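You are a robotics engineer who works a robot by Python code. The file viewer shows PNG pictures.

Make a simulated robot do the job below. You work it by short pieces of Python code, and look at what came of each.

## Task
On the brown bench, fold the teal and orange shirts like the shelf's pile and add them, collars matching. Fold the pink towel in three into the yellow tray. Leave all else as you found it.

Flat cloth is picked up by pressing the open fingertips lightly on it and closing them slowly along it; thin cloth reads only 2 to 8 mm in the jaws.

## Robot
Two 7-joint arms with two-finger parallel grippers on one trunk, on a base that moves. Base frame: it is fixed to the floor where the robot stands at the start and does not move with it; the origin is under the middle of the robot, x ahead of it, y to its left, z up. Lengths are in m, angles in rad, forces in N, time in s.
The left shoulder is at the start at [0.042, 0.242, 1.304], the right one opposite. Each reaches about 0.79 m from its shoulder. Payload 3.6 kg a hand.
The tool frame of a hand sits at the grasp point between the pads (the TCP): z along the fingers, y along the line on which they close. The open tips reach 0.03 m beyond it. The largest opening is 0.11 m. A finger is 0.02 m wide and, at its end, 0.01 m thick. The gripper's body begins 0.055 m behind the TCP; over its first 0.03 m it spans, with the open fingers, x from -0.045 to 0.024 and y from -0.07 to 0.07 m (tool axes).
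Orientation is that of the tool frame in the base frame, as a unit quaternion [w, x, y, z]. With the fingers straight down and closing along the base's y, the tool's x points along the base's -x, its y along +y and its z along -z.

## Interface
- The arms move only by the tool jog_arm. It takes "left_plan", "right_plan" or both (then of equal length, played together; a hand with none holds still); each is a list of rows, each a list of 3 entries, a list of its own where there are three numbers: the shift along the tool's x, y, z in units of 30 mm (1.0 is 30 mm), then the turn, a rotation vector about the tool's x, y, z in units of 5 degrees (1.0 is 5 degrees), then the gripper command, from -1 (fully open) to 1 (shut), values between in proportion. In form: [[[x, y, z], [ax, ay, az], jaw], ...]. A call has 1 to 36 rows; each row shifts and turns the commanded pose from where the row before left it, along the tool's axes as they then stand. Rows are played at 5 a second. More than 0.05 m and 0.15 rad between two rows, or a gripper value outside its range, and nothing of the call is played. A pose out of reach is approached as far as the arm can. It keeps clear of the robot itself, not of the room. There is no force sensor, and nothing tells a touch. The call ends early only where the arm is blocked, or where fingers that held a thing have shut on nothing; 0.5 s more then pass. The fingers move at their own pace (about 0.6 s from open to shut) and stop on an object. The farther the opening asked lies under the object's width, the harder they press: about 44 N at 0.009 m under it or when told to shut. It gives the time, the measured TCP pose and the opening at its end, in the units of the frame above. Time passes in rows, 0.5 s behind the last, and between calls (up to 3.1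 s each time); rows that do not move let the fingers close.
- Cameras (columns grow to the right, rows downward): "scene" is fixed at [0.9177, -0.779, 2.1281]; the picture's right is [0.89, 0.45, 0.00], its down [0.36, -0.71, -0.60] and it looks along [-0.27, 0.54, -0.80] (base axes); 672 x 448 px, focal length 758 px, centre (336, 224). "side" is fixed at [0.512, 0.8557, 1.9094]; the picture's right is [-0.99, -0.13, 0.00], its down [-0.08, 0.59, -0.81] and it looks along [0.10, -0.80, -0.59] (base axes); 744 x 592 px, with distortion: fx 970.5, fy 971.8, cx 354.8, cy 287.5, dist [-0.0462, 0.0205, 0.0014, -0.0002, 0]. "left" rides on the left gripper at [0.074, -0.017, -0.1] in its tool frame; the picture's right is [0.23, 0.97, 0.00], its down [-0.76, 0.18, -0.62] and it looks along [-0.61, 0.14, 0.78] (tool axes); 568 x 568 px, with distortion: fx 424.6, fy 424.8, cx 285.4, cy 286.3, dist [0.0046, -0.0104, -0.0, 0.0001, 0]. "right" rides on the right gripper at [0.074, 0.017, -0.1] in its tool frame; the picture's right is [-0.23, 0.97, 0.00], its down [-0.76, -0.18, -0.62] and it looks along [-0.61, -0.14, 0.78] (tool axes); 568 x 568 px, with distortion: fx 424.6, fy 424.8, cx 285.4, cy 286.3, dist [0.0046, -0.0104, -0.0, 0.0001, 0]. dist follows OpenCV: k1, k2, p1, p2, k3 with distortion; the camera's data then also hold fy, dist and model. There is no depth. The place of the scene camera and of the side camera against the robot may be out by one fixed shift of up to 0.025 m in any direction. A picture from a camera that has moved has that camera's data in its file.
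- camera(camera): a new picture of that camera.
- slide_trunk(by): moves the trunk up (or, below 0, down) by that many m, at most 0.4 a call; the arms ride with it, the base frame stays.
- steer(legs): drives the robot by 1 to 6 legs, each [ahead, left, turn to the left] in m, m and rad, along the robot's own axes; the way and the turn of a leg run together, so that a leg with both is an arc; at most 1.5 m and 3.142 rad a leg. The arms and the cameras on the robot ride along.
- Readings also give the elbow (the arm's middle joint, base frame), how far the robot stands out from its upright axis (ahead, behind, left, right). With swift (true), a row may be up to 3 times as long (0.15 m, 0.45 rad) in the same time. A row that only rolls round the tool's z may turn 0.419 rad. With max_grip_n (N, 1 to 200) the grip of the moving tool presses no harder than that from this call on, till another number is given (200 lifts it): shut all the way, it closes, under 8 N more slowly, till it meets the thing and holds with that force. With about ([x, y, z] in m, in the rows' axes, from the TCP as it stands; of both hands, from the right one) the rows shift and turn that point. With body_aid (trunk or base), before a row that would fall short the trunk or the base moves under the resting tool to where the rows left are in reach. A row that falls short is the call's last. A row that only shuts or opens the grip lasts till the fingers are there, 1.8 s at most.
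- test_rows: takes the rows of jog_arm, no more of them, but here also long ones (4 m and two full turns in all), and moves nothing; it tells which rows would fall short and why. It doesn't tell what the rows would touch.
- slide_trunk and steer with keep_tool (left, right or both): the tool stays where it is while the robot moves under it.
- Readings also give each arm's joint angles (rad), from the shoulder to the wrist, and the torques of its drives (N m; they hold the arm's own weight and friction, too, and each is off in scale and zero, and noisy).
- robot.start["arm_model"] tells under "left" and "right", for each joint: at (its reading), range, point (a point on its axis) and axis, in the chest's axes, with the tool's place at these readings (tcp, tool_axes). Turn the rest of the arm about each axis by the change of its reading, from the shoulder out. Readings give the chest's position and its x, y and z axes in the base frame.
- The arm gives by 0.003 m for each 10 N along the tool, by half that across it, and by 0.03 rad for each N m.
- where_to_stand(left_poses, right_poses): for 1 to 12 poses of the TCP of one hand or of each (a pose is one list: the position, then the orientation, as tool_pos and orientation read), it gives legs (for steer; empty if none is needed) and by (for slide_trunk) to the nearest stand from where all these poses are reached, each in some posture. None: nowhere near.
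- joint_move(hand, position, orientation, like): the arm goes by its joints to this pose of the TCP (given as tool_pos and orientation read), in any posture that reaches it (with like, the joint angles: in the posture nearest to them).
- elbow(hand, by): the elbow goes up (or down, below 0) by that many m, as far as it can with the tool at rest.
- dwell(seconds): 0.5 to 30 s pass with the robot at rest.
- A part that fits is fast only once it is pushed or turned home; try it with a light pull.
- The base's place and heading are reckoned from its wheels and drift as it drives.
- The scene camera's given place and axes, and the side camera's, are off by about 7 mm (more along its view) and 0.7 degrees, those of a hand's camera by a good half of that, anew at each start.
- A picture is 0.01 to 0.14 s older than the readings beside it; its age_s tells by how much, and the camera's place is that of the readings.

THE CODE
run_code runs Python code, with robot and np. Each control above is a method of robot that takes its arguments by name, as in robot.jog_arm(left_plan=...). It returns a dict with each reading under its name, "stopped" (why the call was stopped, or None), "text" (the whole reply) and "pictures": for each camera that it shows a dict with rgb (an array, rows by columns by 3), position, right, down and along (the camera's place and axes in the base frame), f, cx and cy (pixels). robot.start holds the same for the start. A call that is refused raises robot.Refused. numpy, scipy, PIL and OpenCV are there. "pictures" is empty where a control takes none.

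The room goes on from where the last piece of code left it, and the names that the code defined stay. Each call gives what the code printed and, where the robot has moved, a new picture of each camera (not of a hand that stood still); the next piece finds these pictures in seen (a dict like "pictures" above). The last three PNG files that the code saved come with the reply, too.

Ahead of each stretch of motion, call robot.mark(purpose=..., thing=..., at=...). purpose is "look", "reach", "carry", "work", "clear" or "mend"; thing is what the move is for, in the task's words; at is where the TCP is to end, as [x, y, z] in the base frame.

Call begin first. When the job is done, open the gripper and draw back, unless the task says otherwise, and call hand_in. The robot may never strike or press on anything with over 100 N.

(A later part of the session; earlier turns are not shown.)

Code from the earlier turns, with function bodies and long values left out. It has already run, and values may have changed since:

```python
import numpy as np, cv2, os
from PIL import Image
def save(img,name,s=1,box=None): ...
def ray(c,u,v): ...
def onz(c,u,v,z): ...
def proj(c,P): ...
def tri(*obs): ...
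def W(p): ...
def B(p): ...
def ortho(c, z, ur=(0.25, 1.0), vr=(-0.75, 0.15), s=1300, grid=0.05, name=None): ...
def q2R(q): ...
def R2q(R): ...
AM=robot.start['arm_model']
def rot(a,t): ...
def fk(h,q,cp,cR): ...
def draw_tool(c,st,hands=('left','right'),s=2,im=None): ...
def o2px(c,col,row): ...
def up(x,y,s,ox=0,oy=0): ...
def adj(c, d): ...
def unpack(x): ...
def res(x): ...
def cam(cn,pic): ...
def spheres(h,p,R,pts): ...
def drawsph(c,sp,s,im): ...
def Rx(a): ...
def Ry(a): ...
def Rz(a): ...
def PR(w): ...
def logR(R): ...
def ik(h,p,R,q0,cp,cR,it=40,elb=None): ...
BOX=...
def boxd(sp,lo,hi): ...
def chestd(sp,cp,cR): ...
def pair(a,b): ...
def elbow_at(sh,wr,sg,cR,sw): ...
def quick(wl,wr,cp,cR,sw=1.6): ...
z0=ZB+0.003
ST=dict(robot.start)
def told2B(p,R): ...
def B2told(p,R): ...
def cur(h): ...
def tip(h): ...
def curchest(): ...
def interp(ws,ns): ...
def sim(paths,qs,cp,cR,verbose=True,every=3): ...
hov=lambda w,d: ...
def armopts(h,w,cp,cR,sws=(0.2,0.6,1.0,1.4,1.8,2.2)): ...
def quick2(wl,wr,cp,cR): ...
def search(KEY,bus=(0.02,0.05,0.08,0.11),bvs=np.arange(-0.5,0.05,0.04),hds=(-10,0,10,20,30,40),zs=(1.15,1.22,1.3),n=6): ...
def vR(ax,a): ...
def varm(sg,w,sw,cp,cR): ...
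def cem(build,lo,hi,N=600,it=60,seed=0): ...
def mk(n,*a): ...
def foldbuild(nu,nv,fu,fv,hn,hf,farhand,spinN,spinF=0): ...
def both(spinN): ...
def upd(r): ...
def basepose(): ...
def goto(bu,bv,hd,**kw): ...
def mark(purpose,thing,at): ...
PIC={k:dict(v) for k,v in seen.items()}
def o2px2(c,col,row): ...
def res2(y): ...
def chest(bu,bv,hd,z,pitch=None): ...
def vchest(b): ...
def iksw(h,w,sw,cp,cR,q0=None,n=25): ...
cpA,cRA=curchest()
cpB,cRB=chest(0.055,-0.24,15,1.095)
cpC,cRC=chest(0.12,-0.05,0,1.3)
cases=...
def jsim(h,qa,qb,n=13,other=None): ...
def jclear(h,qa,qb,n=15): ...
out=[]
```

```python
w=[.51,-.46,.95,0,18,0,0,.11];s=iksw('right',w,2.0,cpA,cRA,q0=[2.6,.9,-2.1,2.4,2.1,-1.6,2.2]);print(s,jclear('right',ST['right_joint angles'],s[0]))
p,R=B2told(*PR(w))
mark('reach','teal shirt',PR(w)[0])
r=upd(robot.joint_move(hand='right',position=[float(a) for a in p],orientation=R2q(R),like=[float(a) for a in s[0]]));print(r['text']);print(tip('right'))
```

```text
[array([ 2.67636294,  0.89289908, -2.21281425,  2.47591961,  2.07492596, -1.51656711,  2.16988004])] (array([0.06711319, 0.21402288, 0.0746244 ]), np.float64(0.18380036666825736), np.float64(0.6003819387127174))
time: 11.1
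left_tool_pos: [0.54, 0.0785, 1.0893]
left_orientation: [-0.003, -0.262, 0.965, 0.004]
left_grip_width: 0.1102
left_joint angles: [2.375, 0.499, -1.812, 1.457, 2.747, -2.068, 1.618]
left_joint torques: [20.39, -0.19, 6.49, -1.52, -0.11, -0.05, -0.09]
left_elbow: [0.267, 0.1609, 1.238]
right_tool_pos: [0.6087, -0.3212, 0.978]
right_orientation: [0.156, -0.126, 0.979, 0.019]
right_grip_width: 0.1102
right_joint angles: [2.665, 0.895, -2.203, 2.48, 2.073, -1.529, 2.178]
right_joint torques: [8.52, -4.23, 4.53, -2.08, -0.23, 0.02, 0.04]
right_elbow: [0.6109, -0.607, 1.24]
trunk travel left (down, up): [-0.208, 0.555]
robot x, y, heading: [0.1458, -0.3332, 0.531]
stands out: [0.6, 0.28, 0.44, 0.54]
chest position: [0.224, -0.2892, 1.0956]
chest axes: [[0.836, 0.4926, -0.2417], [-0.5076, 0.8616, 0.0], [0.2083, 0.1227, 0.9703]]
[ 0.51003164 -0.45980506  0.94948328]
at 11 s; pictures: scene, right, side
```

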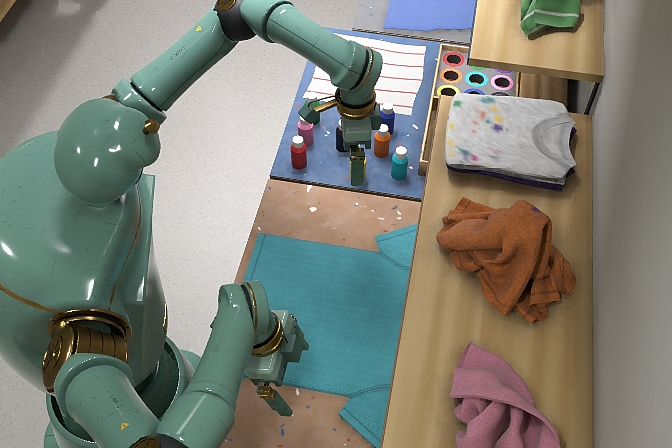

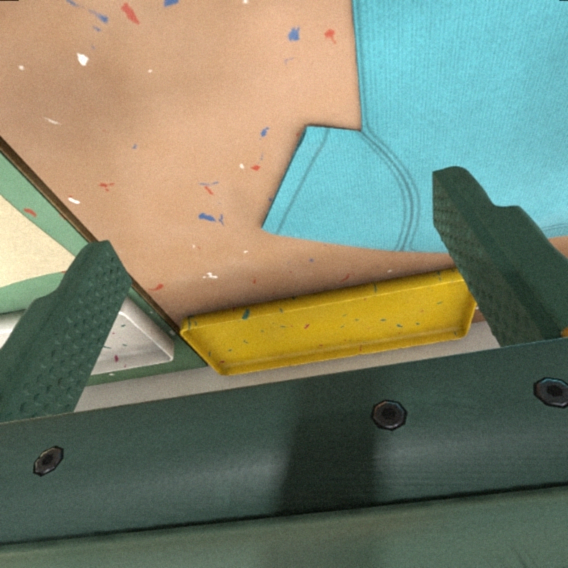

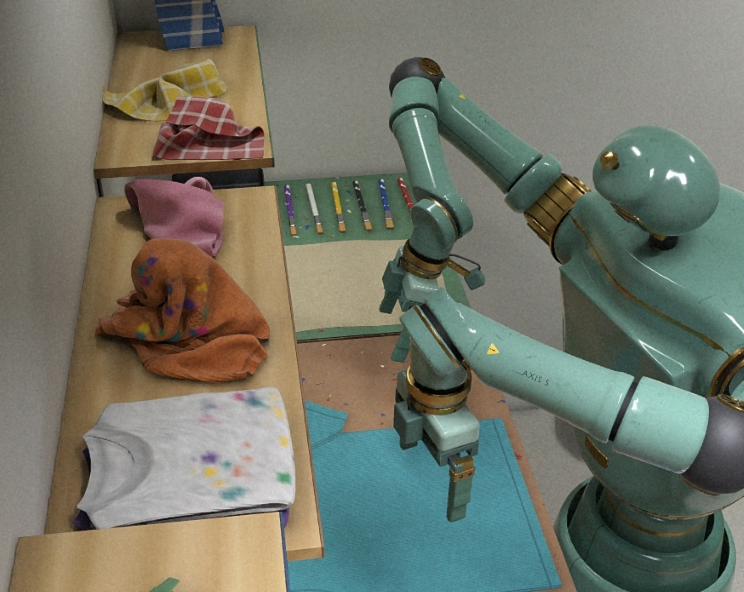

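```python
WV={'left':None,'right':np.array([.51,-.46,.95,0,18,0,0,.11])}
p,R=cur('left');WV['left']=np.array([*tip('left'),0,0,0,np.degrees(np.arctan2(-R[1,0],-R[0,0])),.11]);print(WV)
CMD={'left':None,'right':None}   # last commanded pose, told frame
def rows(h,path,frm=None):
    if frm is None: p,R=np.array(ST[h+'_tool_pos']),q2R(ST[h+'_orientation'])
    else: p,R=frm
    out=[]
    for w in path:
        p2,R2=B2told(*PR(w))
        out.append([[float(a) for a in R.T@(p2-p)/0.03],[float(a) for a in np.degrees(logR(R.T@R2))/5],float(np.clip(1-2*w[7]/0.11,-1,1))])
        p,R=p2,R2
    return out
def mkpaths(left=None,right=None,ns=None):
    P={}
    for h,ws in(('left',left),('right',right)):
        if ws is not None: P[h]=interp([WV[h]]+list(ws),ns)
    return P
def rowmax(P):
    o={}
    for h in P:
        r=rows(h,P[h]);o[h]=(round(max(np.linalg.norm(a[0]) for a in r)*.03,3),round(max(np.linalg.norm(a[1]) for a in r)*np.radians(5),3))
    return o
def test(P,step=None):
    n=len(next(iter(P.values())));step=step or int(np.ceil(n/36));idx=sorted(set(list(range(step-1,n,step))+[n-1]))
    r=robot.test_rows(**{h+'_plan':rows(h,P[h][idx]) for h in P});print('test (step %d):'%step,r['text'],rowmax(P))
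def check(P,verbose=False,every=4):
    cp,cR=curchest();return sim(P,{h:ST[h+'_joint angles'] for h in('left','right')},cp,cR,verbose,every)
def status():
    for h in('left','right'):
        p,R=cur(h);pw,Rw=PR(WV[h])
        print(h,'tip',tip(h).round(4),'err mm',((p-pw)*1000).round(1),'deg',np.degrees(logR(R@Rw.T)).round(1),'grip',ST[h+'_grip_width'],'elbow',told2B(ST[h+'_elbow'],np.eye(3))[0].round(2),'q',np.round(ST[h+'_joint angles'],2).tolist())
    print('t',ST['time'],'chest',curchest()[0].round(3))
def play(P,usecmd=False,**kw):
    n=len(next(iter(P.values())));r=None
    k=int(np.ceil(n/36));cuts=np.linspace(0,n,k+1).astype(int)
    for a,b in zip(cuts[:-1],cuts[1:]):
        r=upd(robot.jog_arm(**{h+'_plan':rows(h,P[h][a:b],CMD[h] if usecmd else None) for h in P},**kw))
        PIC.update(r['pictures'])
        for h in P: WV[h]=P[h][b-1].copy();CMD[h]=B2told(*PR(WV[h]))
        if r['stopped']: print(r['text']);break
    status();return r
n0=[.352,-.388,.8,0,-15,0,0,.028];f0=[.672,-.473,.803,0,30,0,0,.034]
Pa=mkpaths([[.40,-.27,.92,0,-12,0,5,.06],hov(n0,.03)],[[.61,-.47,.89,0,26,0,0,.06],hov(f0,.03)],[9,7])
check(Pa,True)
Pall=mkpaths([[.40,-.27,.92,0,-12,0,5,.06],hov(n0,.03),n0,[.352,-.33,.85,0,-15,-15,0,0],[.352,-.28,.81,0,-15,-30,0,0]],[[.61,-.47,.89,0,26,0,0,.06],hov(f0,.03),f0,[.672,-.33,.92,0,33,-12,0,0],[.672,-.2,.812,0,30,-25,0,0]],[9,7,2,8,8])
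check(Pall);test(Pall)
```

```text
{'left': array([ 0.53410525, -0.05536187,  1.0593015 ,  0.        ,  0.        ,  0.        , 15.87945898,  0.11      ]), 'right': array([ 0.51, -0.46,  0.95,  0.  , 18.  ,  0.  ,  0.  ,  0.11])}
0  l q[ 2.4  0.5 -1.8  1.5  2.7 -2.   1.6] e0.000 el[0.29 0.09 1.24] d0.48 r q[ 2.7  0.9 -2.2  2.5  2.1 -1.5  2.2] e0.000 el[ 0.43 -0.74  1.24] d0.25
4  l q[ 2.3  0.4 -1.8  1.8  2.7 -1.9  1.8] e0.000 el[0.31 0.08 1.23] d0.43 r q[ 2.5  0.9 -2.2  2.4  1.9 -1.5  2.1] e0.000 el[ 0.45 -0.74  1.22] d0.27
8  l q[ 2.2  0.2 -1.8  1.9  2.6 -1.6  1.9] e0.000 el[0.37 0.01 1.2 ] d0.40 r q[ 2.4  0.9 -2.3  2.3  1.6 -1.4  2.1] e0.000 el[ 0.46 -0.74  1.19] d0.31
12  l q[ 2.  -0.1 -1.8  1.8  2.4 -1.5  2. ] e0.000 el[ 0.39 -0.08  1.15] d0.42 r q[ 2.2  0.9 -2.3  2.1  1.4 -1.3  2. ] e0.000 el[ 0.48 -0.73  1.16] d0.34
15  l q[ 2.  -0.2 -1.8  1.7  2.4 -1.5  2. ] e0.000 el[ 0.4  -0.11  1.13] d0.44 r q[ 2.2  0.9 -2.3  2.1  1.4 -1.3  2. ] e0.000 el[ 0.48 -0.72  1.15] d0.36
close: {('left', 'chest'): (0.006, 15), 'pair': (0.077, 11)}
close: {('left', 'chest'): (0.004, 14), 'pair': (0.032, 33), ('right', 'shelf'): (0.049, 25)}
test (step 1): every row is in reach {'left': (np.float64(0.043), np.float64(0.043)), 'right': (np.float64(0.032), np.float64(0.039))}
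at 11 s; pictures: scene, side
```

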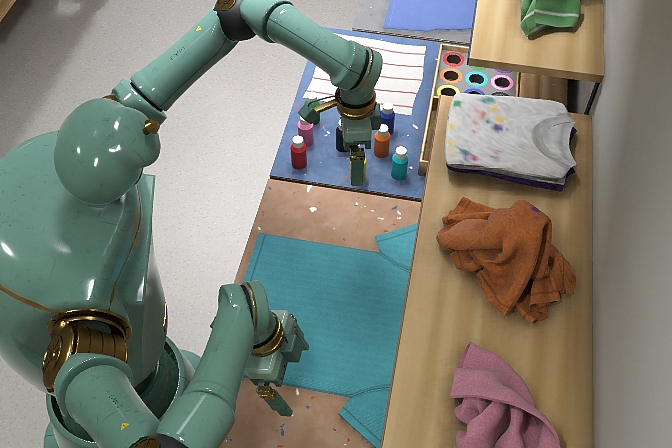

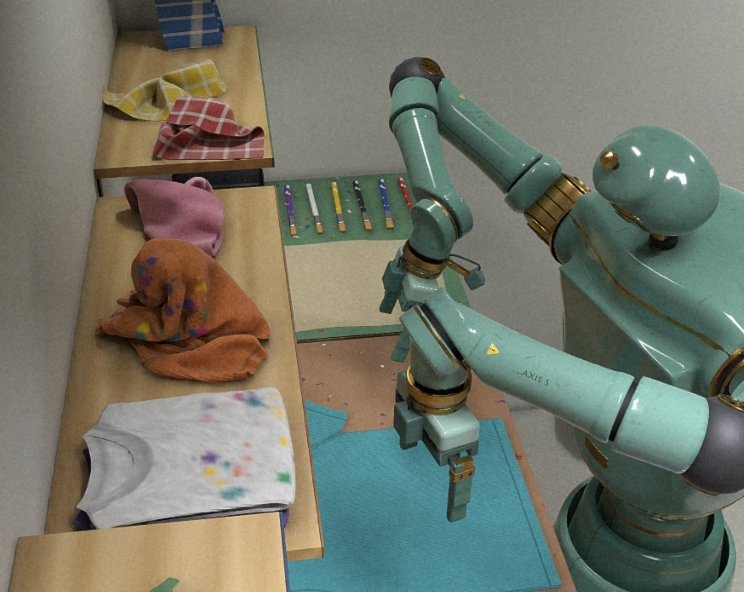

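```python
mark('reach','teal shirt',PR(n0)[0])
r=play(Pa)
```

```text
left tip [ 0.3519 -0.3893  0.8312] err mm [-0.1 -1.2  1.2] deg [-0.1 -0.   0.1] grip 0.0288 elbow [ 0.4  -0.11  1.13] q [1.99, -0.25, -1.84, 1.72, 2.4, -1.46, 1.97]
right tip [ 0.6713 -0.4734  0.8326] err mm [-0.5 -0.3 -0.3] deg [-0.1  0.3 -0.3] grip 0.0338 elbow [ 0.48 -0.73  1.14] q [2.12, 0.92, -2.17, 2.07, 1.37, -1.33, 1.99]
t 15.3 chest [ 0.136 -0.333  1.095]
at 15 s; pictures: scene, right, left, side
```

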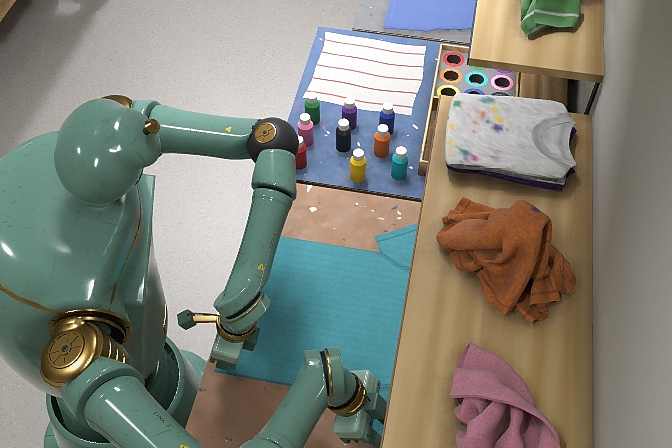

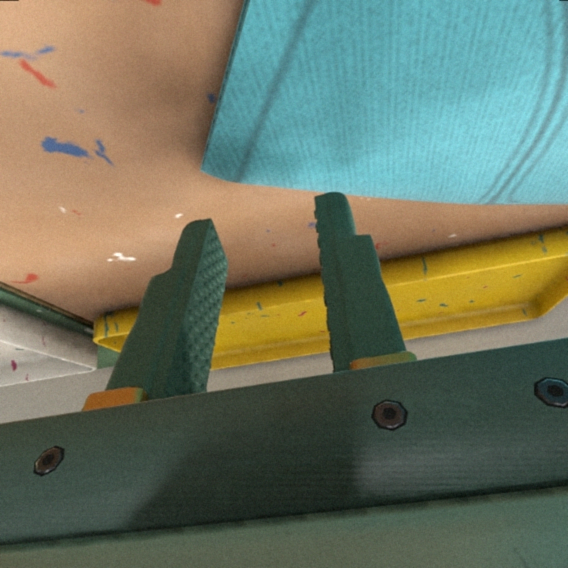

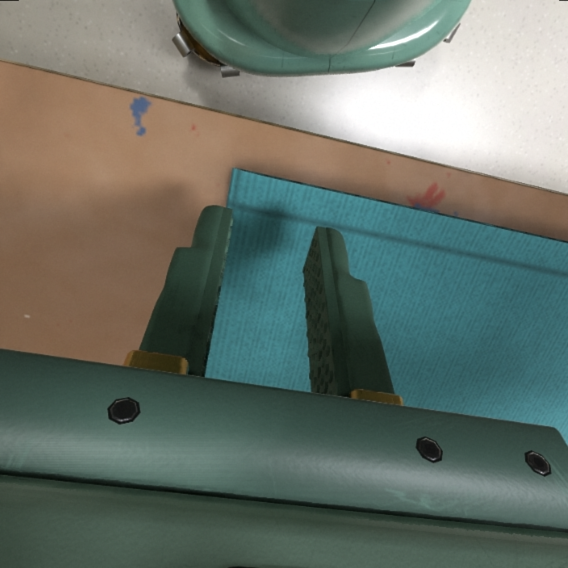

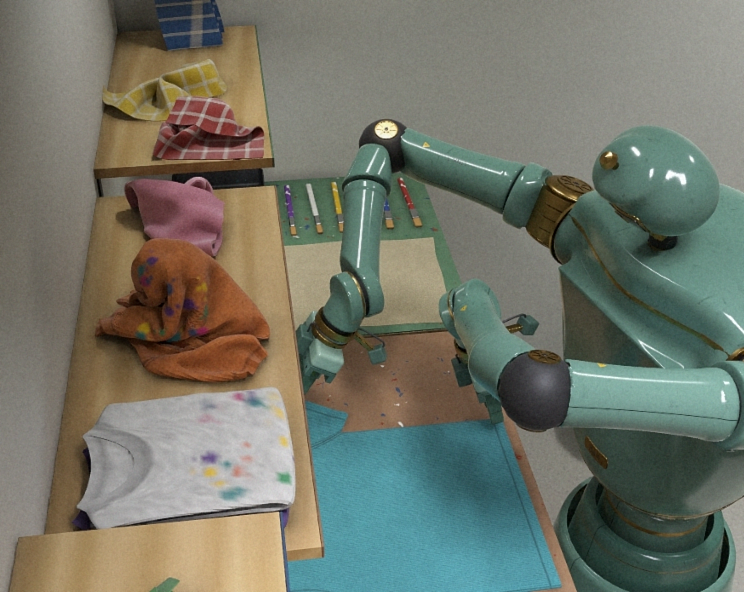

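```python
def C(n): return cam(n,PIC[n])
def at(n,u,v,z=0.8): return B(onz(C(n),u,v,z)).round(4)
print('hem corner',at('left',233,168),'side edge',at('left',207,370),'hem',at('left',560,238))
print('sleeve tip',at('right',202,168),'cuff',at('right',245,0),'top',at('right',400,201))
def foot(h,w,im,c,s=2,col=(255,0,0)):
    p,R=PR(w)
    for sg in(-1,1):
        o=w[7]/2;pts=np.array([[-.01,sg*o,.03],[.01,sg*o,.03],[.01,sg*(o+.008),.03],[-.01,sg*(o+.008),.03]])@R.T+p
        cv2.polylines(im,[np.round((proj(c,W(pts))+.5)*s-.5).astype(np.int32)],True,col,1,cv2.LINE_AA)
def showfoot(d,name='a.png',box=(100,60,468,360),s=2):
    ims=[]
    for h,w in d.items():
        c=C(h);im=cv2.resize(c['rgb'],None,fx=s,fy=s,interpolation=cv2.INTER_CUBIC);foot(h,w,im,c,s);foot(h,WV[h],im,c,s,(255,255,0))
        ims.append(im[box[1]*s:box[3]*s,box[0]*s:box[2]*s])
    Image.fromarray(np.hstack(ims)).save(name)
showfoot({'left':n0,'right':f0})
```

```text
hem corner [ 0.6256 -0.0544  0.8   ] side edge [0.9109 0.0356 0.8   ] hem [0.5279 0.2908 0.8   ]
sleeve tip [ 0.5548 -0.5953  0.8   ] cuff [ 0.3908 -0.5445  0.8   ] top [ 0.5851 -0.3578  0.8   ]
at 15 s; pictures: a.png
```

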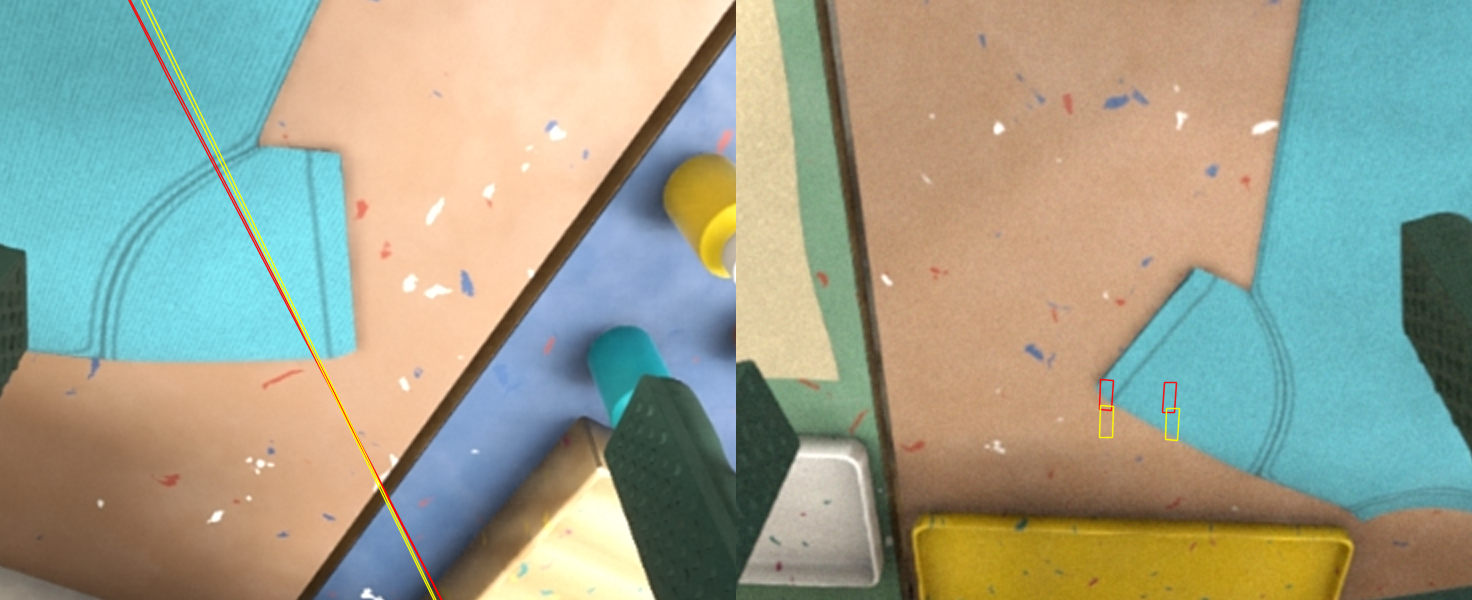

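```python
def C(n):
    if n in seen: PIC[n]=seen[n]
    return cam(n,PIC[n])
print(seen.keys())
print('hem corner',at('left',233,168),'side edge',at('left',207,370),'hem',at('left',560,238))
print('sleeve tip',at('right',202,168),'cuff',at('right',245,0),'top',at('right',400,201))
showfoot({'left':n0,'right':f0})
```

```text
dict_keys(['scene', 'right', 'left', 'side'])
hem corner [ 0.3341 -0.4083  0.8   ] side edge [ 0.4342 -0.404   0.8   ] hem [ 0.3332 -0.2569  0.8   ]
sleeve tip [ 0.6705 -0.4957  0.8   ] cuff [ 0.614  -0.4618  0.8   ] top [ 0.7246 -0.4184  0.8   ]
at 15 s; pictures: a.png
```

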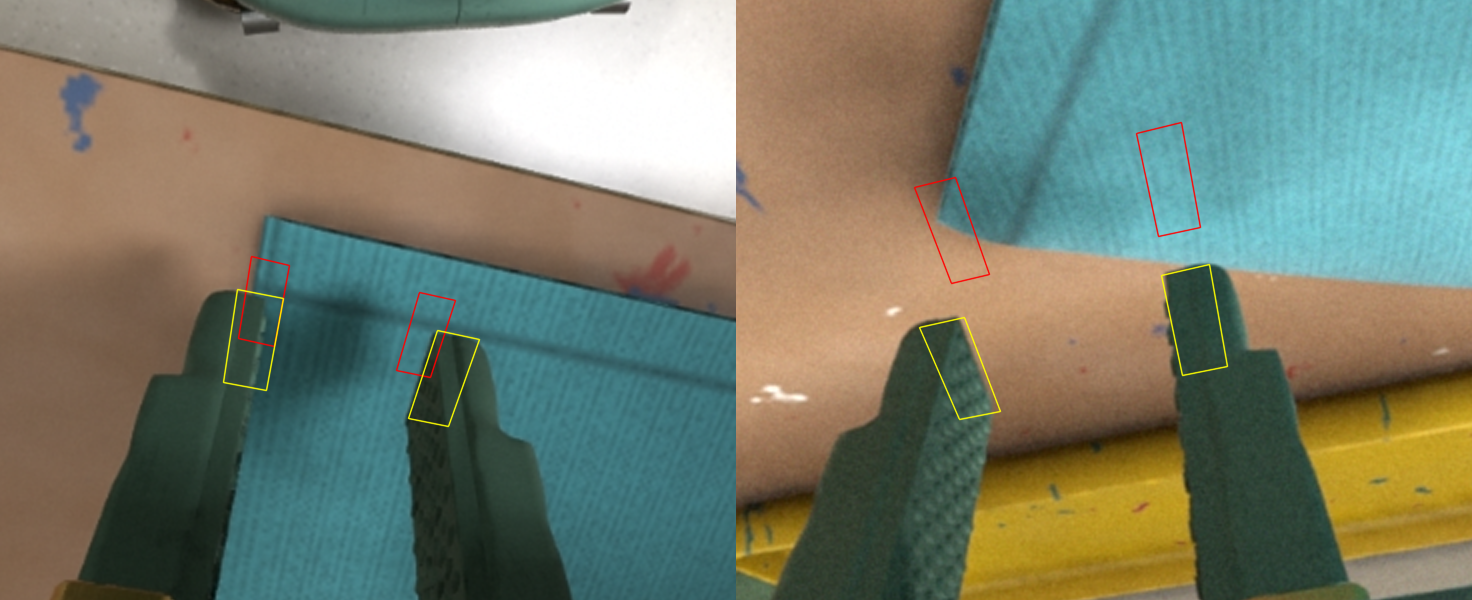

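```python
tq0={h:np.array(ST[h+'_joint torques']) for h in('left','right')}
n0=[.350,-.386,.7985,0,-15,0,0,.028];f0=[.670,-.467,.801,0,30,0,0,.034]
r=play(mkpaths([n0],[f0],[5]))
for h in tq0: print(h,np.array(ST[h+'_joint torques'])-tq0[h])
```

```text
left tip [ 0.3502 -0.3862  0.8021] err mm [ 0.2 -0.3  3.6] deg [ 0.1  0.  -0.3] grip 0.0292 elbow [ 0.4  -0.11  1.11] q [1.93, -0.26, -1.89, 1.7, 2.33, -1.43, 1.95]
right tip [ 0.6706 -0.4673  0.806 ] err mm [ 0.3 -0.2  4.8] deg [-0.1 -0.6 -0.2] grip 0.0338 elbow [ 0.49 -0.72  1.12] q [2.0, 0.9, -2.13, 2.04, 1.27, -1.34, 2.04]
t 17.3 chest [ 0.135 -0.333  1.095]
left [-3.53 -1.34 -3.83  0.95 -0.29  0.16 -0.04]
right [-4.57 -0.7  -3.13  1.32  1.12  0.76  0.05]
at 17 s; pictures: scene, right, left, side
```

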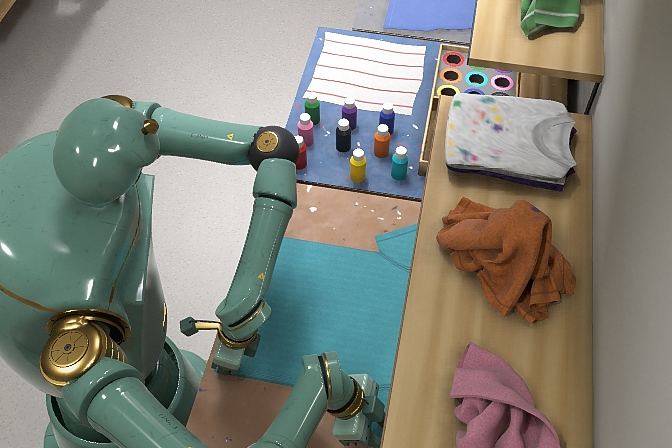

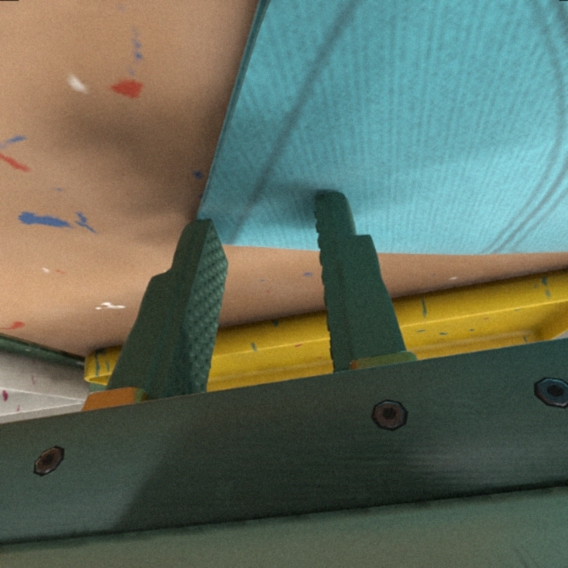

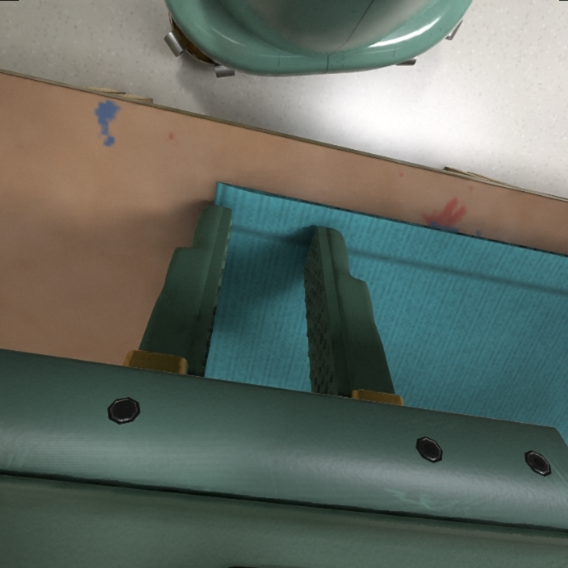

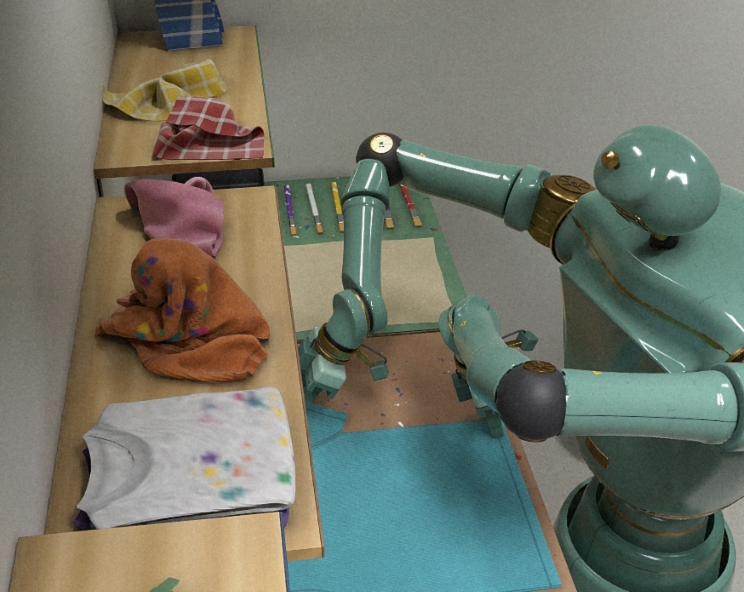

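```python
mark('work','teal shirt',PR(n0)[0])
n1=[.350,-.374,.7985,0,-15,0,0,0];f1=[.670,-.452,.801,0,30,0,0,0]
def lin(a,b,n): return np.array([np.array(a)+(np.array(b)-np.array(a))*(i+1)/n for i in range(n)])
P={'left':np.vstack([lin(WV['left'],n1,6),[n1]]),'right':np.vstack([lin(WV['right'],f1,6),[f1]])}
r=play(P,usecmd=True)
for h in tq0: print(h,np.array(ST[h+'_joint torques'])-tq0[h])
```

```text
left tip [ 0.3495 -0.3767  0.8027] err mm [-0.5 -2.6  4.2] deg [-0.3 -0.  -0.2] grip 0.0043 elbow [ 0.4  -0.1   1.12] q [1.93, -0.22, -1.9, 1.74, 2.31, -1.41, 1.95]
right tip [ 0.6706 -0.4535  0.8063] err mm [ 0.3 -1.5  5.1] deg [-0.  -0.6  0. ] grip 0.0018 elbow [ 0.5  -0.71  1.12] q [1.99, 0.85, -2.12, 2.03, 1.29, -1.35, 2.06]
t 19.3 chest [ 0.135 -0.333  1.096]
left [-2.28 -0.15 -5.53  0.69 -0.63 -0.8  -0.02]
right [-4.12 -1.48 -2.23  1.11  0.89  1.07  0.09]
at 19 s; pictures: scene, right, left, side
```

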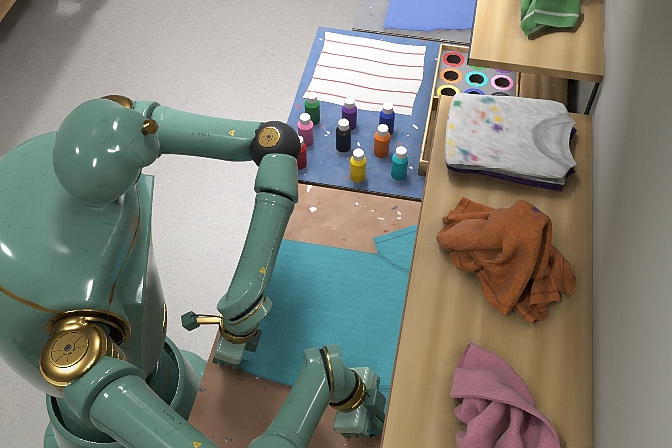

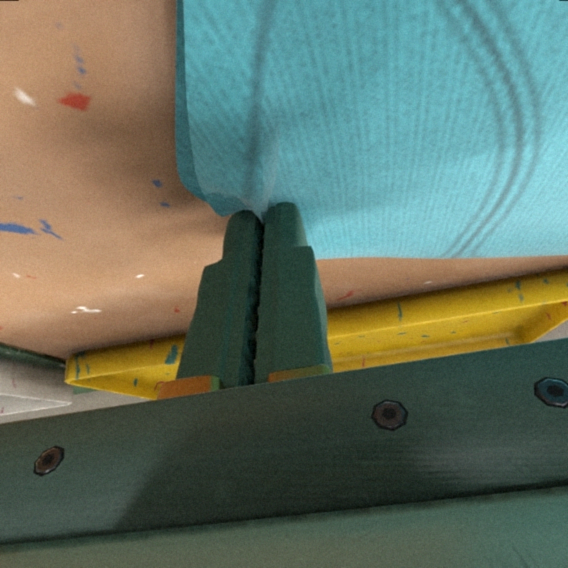

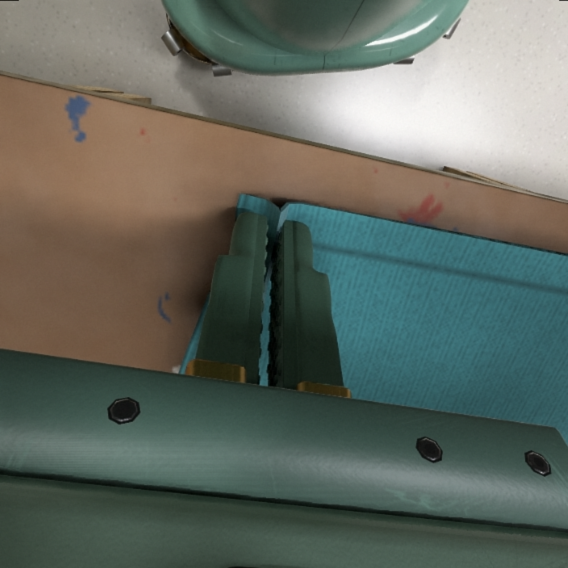

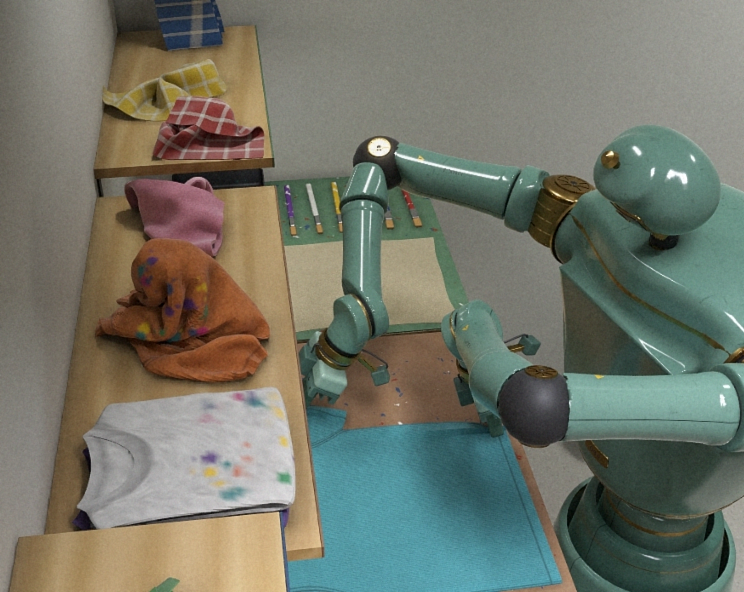

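```python
mark('work','teal shirt',[.67,-.21,.84])
P=mkpaths([[.350,-.366,.822,0,-15,-5,0,0],[.350,-.335,.838,0,-15,-18,0,0]],[[.670,-.42,.865,0,31,-5,0,0],[.670,-.335,.905,0,33,-15,0,0]],[5,5])
check(P);r=play(P,usecmd=True)
```

```text
close: {('left', 'chest'): (0.008, 4), 'pair': (0.055, 9)}
STOPPED: stopped in row 9 (right hand): the arm was blocked; the commanded pose is now the measured one
time: 21.5
left_tool_pos: [0.4422, -0.2463, 0.8604]
left_orientation: [-0.117, -0.111, 0.98, -0.118]
left_grip_width: 0.0022
left_joint angles: [1.89, 0.037, -1.801, 1.948, 2.213, -1.326, 1.871]
left_joint torques: [17.51, 2.29, 6.27, 0.72, 0.37, -0.05, 0.0]
left_elbow: [0.3939, 0.0731, 1.1089]
right_tool_pos: [0.736, -0.2041, 0.8922]
right_orientation: [0.267, -0.146, 0.95, -0.066]
right_grip_width: 0.0014
right_joint angles: [2.142, 0.497, -2.103, 1.874, 1.703, -1.635, 2.152]
right_joint torques: [22.63, -2.17, 11.65, -2.73, -2.01, -1.27, 0.03]
right_elbow: [0.6649, -0.4562, 1.1699]
left joints allow a turn about the tool's z of: [5.76, -1.92]
right joints allow a turn about the tool's z of: [0.873, -5.236]
trunk travel left (down, up): [-0.209, 0.554]
robot x, y, heading: [0.1456, -0.3332, 0.532]
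stands out: [0.6, 0.28, 0.3, 0.44]
chest position: [0.2249, -0.2919, 1.0959]
chest axes: [[0.8351, 0.4945, -0.241], [-0.5089, 0.8608, 0.0028], [0.2089, 0.1203, 0.9705]]
stopped in row 9 (right hand): the arm was blocked; the commanded pose is now the measured one
left tip [ 0.3504 -0.3515  0.8321] err mm [  0.5 -19.5  -5.2] deg [ 6.2  0.1 -0. ] grip 0.0022 elbow [ 0.39 -0.02  1.11] q [1.89, 0.04, -1.8, 1.95, 2.21, -1.33, 1.87]
right tip [ 0.6682 -0.3836  0.8667] err mm [ -0.4 -49.8 -37.1] deg [ 3.3  3.  -0.9] grip 0.0014 elbow [ 0.52 -0.6   1.17] q [2.14, 0.5, -2.1, 1.87, 1.7, -1.64, 2.15]
t 21.5 chest [ 0.136 -0.335  1.096]
at 22 s; pictures: scene, right, left, side
```

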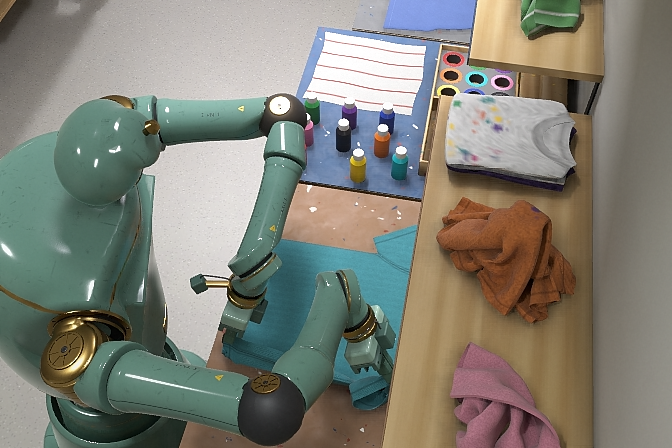

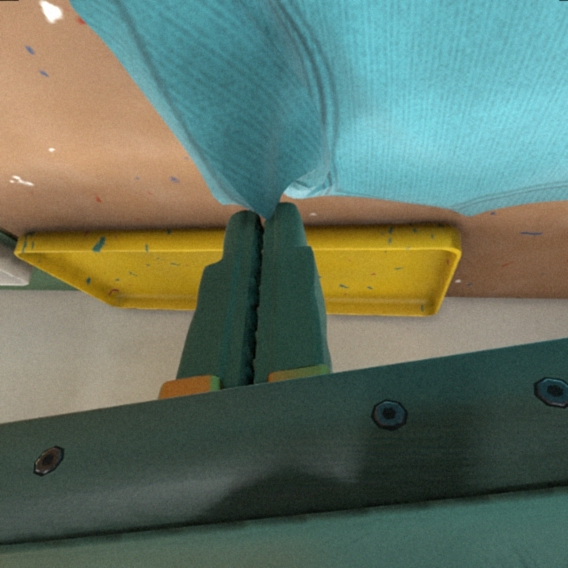

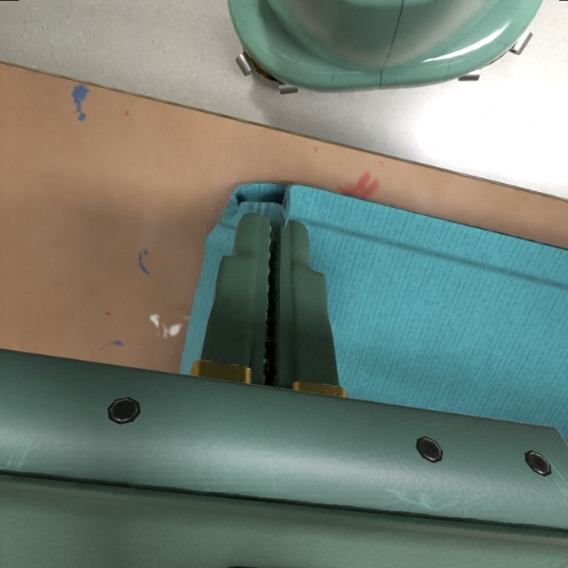

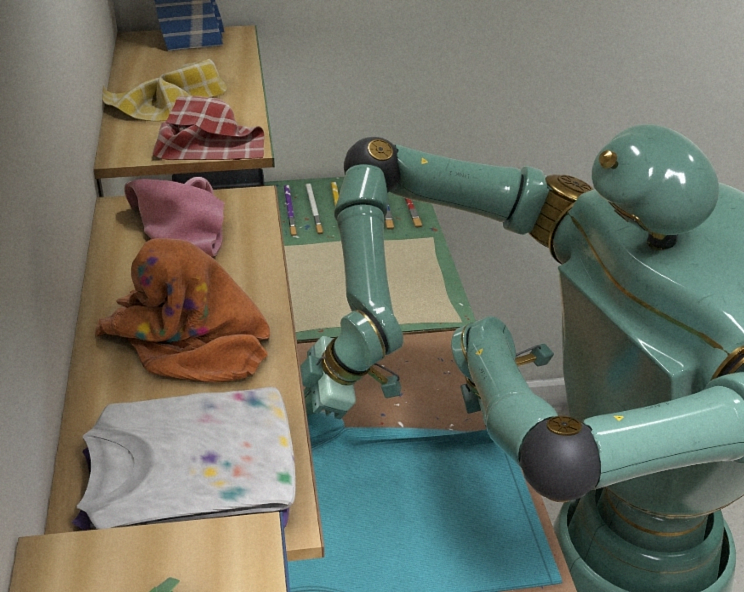

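```python
print(tq0)
cp,cR=curchest()
for h in('left','right'):
    p,R,pts,ax=fk(h,ST[h+'_joint angles'],cp,cR);sp=spheres(h,p,R,pts)
    print(h,'fk',p.round(4),cur(h)[0].round(4),'wrist',pts[5].round(3),{k:round(float(boxd(sp,*BOX[k]).min()),3) for k in BOX})
    Jv=np.cross(ax,p-pts);print(Jv.round(2).T)
save(seen['scene']['rgb'],'a.png',5,(230,230,450,448));save(seen['side']['rgb'],'b.png',5,(260,280,480,480))
```

```text
{'left': array([15.87,  2.38,  6.56, -0.04,  0.15,  0.01, -0.05]), 'right': array([12.61, -1.49,  6.48, -0.15, -0.41,  0.04,  0.05])}
left fk [ 0.357  -0.3458  0.8604] [ 0.3583 -0.3456  0.8604] wrist [ 0.407 -0.308  1.04 ] {'shelf': 0.219, 'shelfL': 0.286, 'shelfR': 0.389, 'wall': 0.488, 'bench': 0.036, 'paintbox': 0.266, 'tray': 0.367, 'bottles': 0.216}
[[ 0.22  0.25  0.05 -0.37 -0.17 -0.05  0.  ]
 [ 0.06  0.25 -0.24  0.03 -0.   -0.15 -0.  ]
 [ 0.19  0.02  0.32  0.01  0.05  0.04 -0.  ]]
right fk [ 0.6533 -0.3784  0.8931] [ 0.6533 -0.3783  0.8922] wrist [ 0.558 -0.344  1.054] {'shelf': 0.075, 'shelfL': 0.43, 'shelfR': 0.08, 'wall': 0.267, 'bench': 0.07, 'paintbox': 0.412, 'tray': 0.127, 'bottles': 0.426}
[[ 0.19  0.16 -0.01 -0.32 -0.16 -0.08  0.  ]
 [ 0.05 -0.35  0.31  0.07 -0.03  0.13 -0.  ]
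 [ 0.47  0.02  0.27 -0.09 -0.09 -0.07  0.  ]]
at 22 s; pictures: a.png, b.png
```

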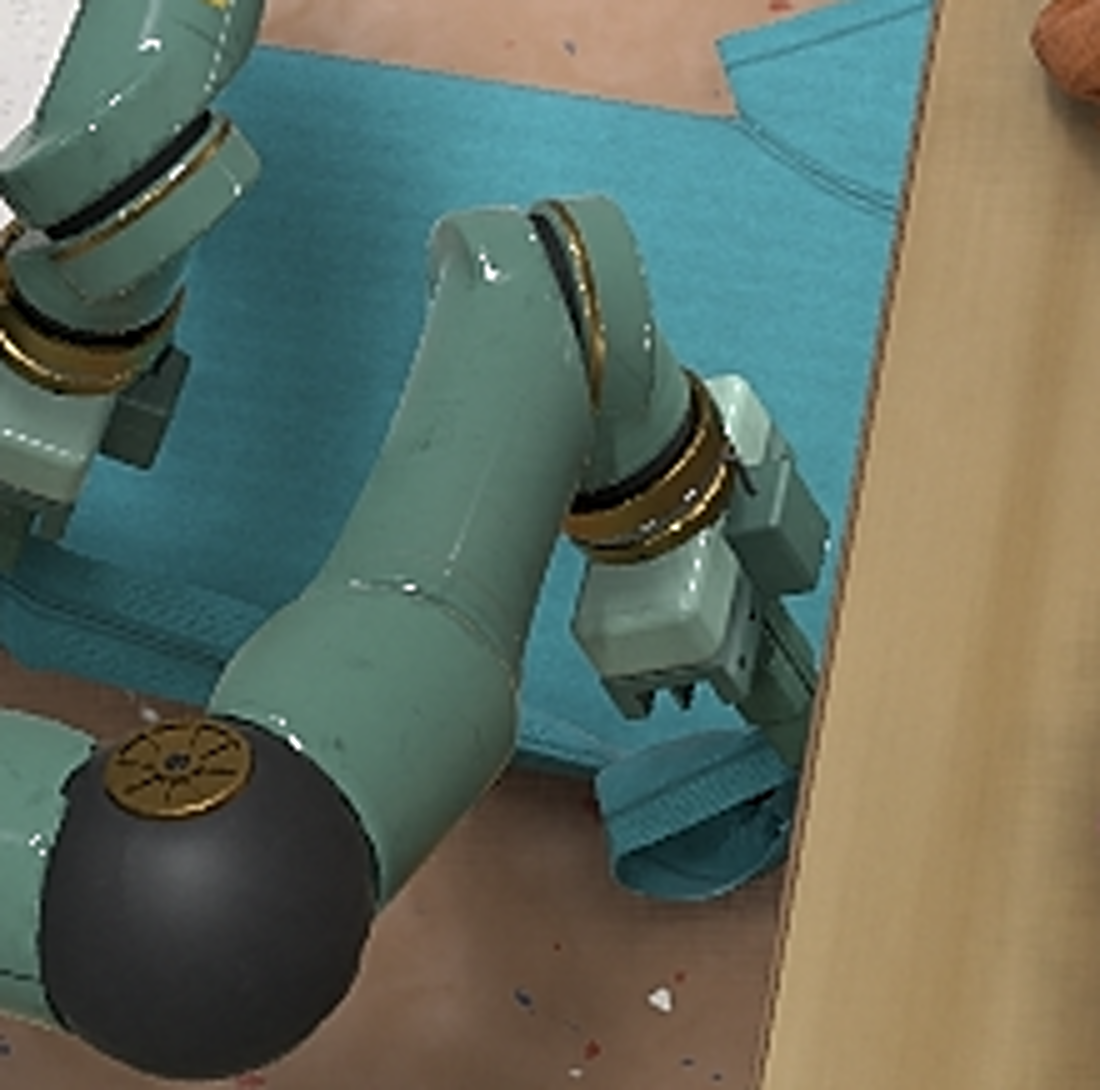

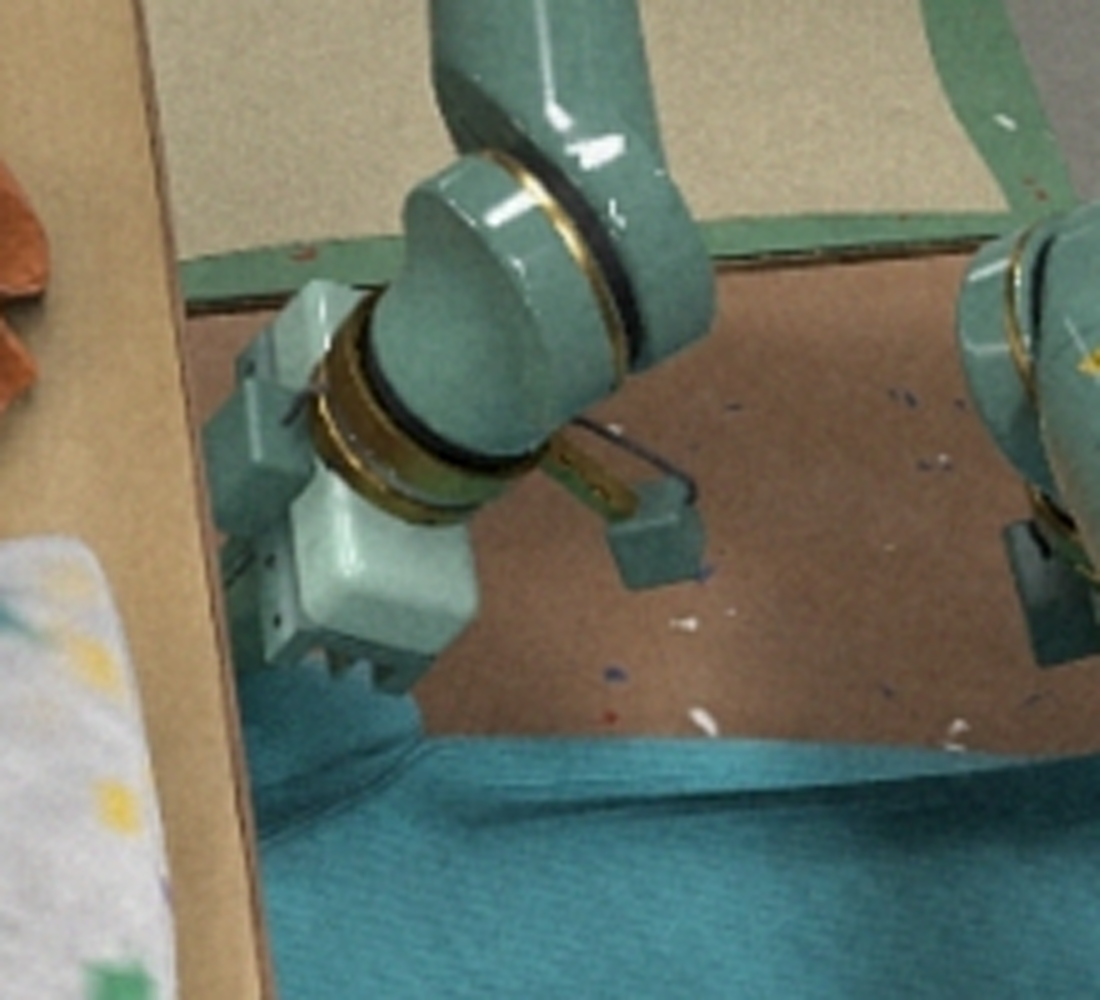

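```python
save(seen['right']['rgb'],'a.png',3.2,(40,0,440,300))
print(at('scene',366,409,0.8),at('scene',366,409,0.85))
c=C('right')
for p in([.67,-.467,.8],[.67,-.453,.8],[.582,-.445,.8],[.673,-.5,.8],[.597,-.407,.8],[.743,-.38,.8]): print(p,proj(c,W(p))[0].round(0),proj(C('scene'),W(p))[0].round(0))
ortho(c,0.8,ur=(.55,.85),vr=(-.58,-.2),s=3000,name='b.png');
```

```text
[ 0.6305 -0.4251  0.8   ] [ 0.6325 -0.4462  0.85  ]
[0.67, -0.467, 0.8] [ 93. 103.] [384. 435.]
[0.67, -0.453, 0.8] [121. 100.] [385. 427.]
[0.582, -0.445, 0.8] [ -41. -163.] [338. 414.]
[0.673, -0.5, 0.8] [ 35. 113.] [382. 453.]
[0.597, -0.407, 0.8] [ 126. -125.] [350. 397.]
[0.743, -0.38, 0.8] [311. 188.] [430. 398.]
at 22 s; pictures: a.png, b.png
```

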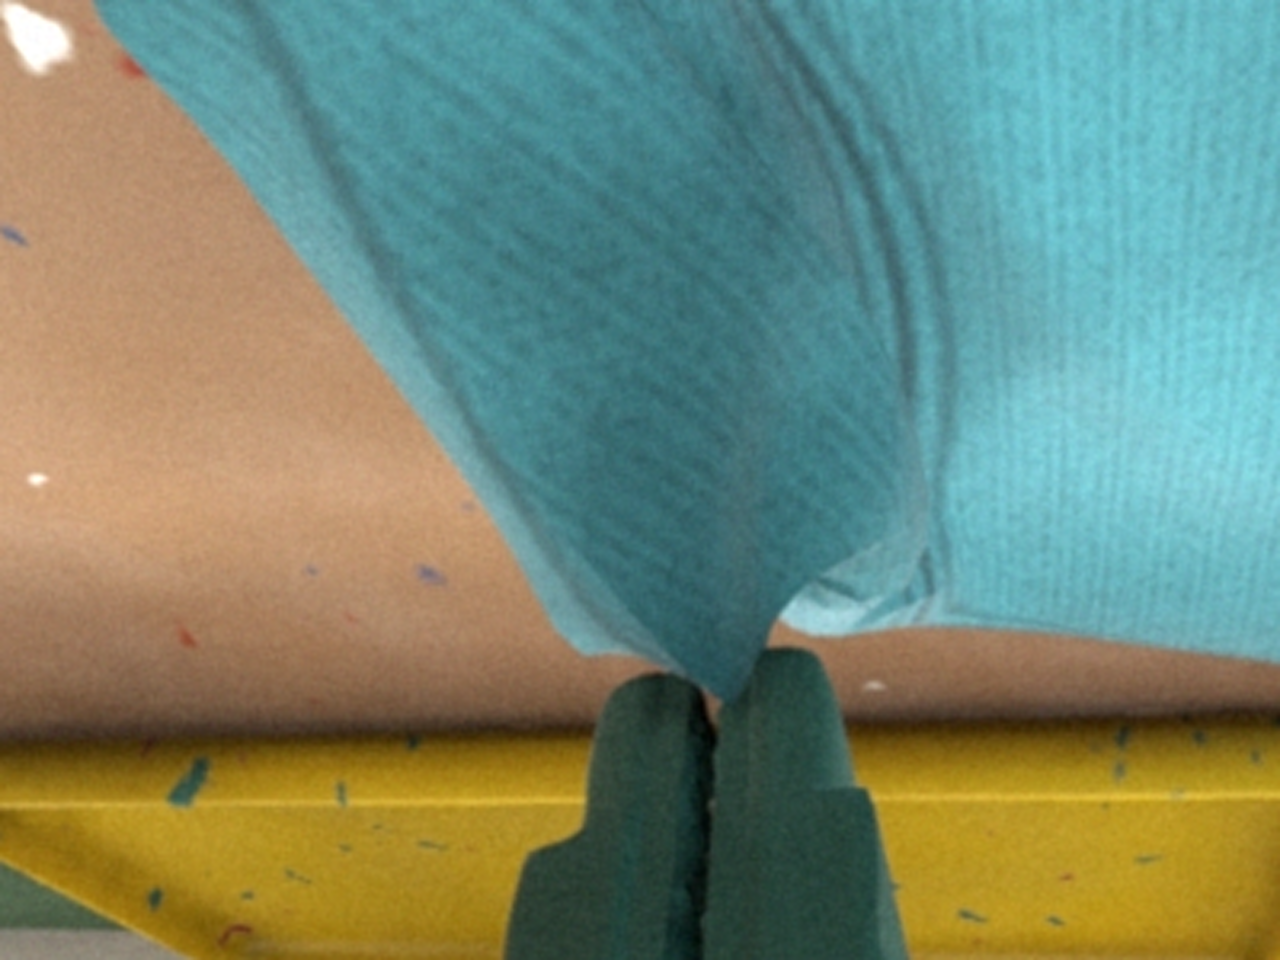

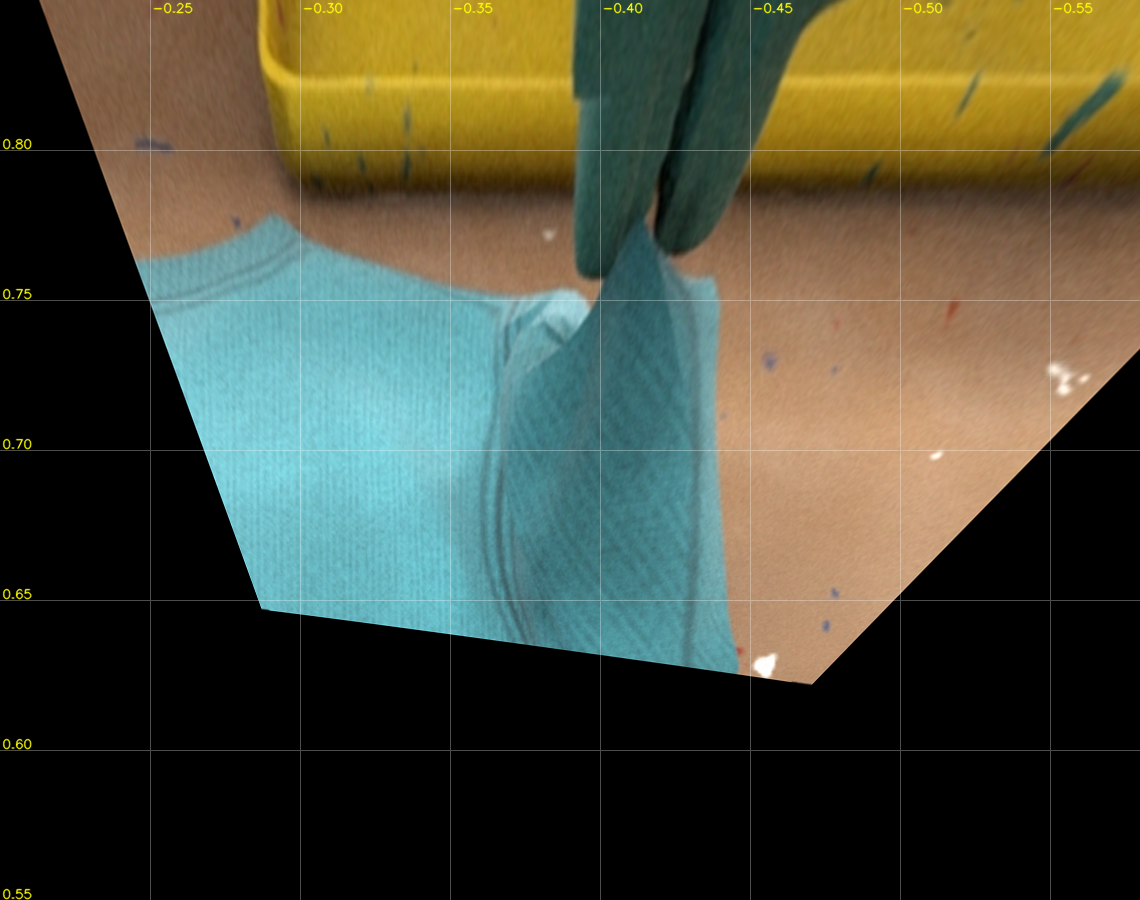

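```python
r=robot.camera(camera='right');print(r['text'])
r=upd(robot.dwell(seconds=0.5));print(r['text']);status()
```

```text
taken
time: 22.8
left_tool_pos: [0.4431, -0.2446, 0.8599]
left_orientation: [-0.118, -0.111, 0.98, -0.119]
left_grip_width: 0.0022
left_joint angles: [1.894, 0.038, -1.799, 1.948, 2.215, -1.326, 1.871]
left_joint torques: [17.29, 1.19, 7.01, 0.61, 0.47, -0.02, -0.04]
left_elbow: [0.3949, 0.073, 1.109]
right_tool_pos: [0.7376, -0.2019, 0.8919]
right_orientation: [0.27, -0.145, 0.95, -0.068]
right_grip_width: 0.0014
right_joint angles: [2.143, 0.494, -2.103, 1.873, 1.702, -1.637, 2.155]
right_joint torques: [22.84, -0.75, 11.36, -2.69, -2.15, -1.25, 0.05]
right_elbow: [0.6651, -0.456, 1.1691]
trunk travel left (down, up): [-0.209, 0.554]
robot x, y, heading: [0.1458, -0.3332, 0.531]
stands out: [0.6, 0.28, 0.3, 0.44]
chest position: [0.2261, -0.2895, 1.0947]
chest axes: [[0.8355, 0.4925, -0.2436], [-0.5076, 0.8616, 0.0011], [0.2104, 0.1227, 0.9699]]
left tip [ 0.3517 -0.3501  0.8316] err mm [  1.8 -18.1  -5.7] deg [ 6.1  0.3 -0. ] grip 0.0022 elbow [ 0.39 -0.02  1.11] q [1.89, 0.04, -1.8, 1.95, 2.22, -1.33, 1.87]
right tip [ 0.6705 -0.382   0.8665] err mm [  1.7 -48.1 -37.4] deg [ 3.   2.7 -1. ] grip 0.0014 elbow [ 0.52 -0.6   1.17] q [2.14, 0.49, -2.1, 1.87, 1.7, -1.64, 2.15]
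t 22.8 chest [ 0.138 -0.333  1.095]
at 23 s; pictures: scene, side
```

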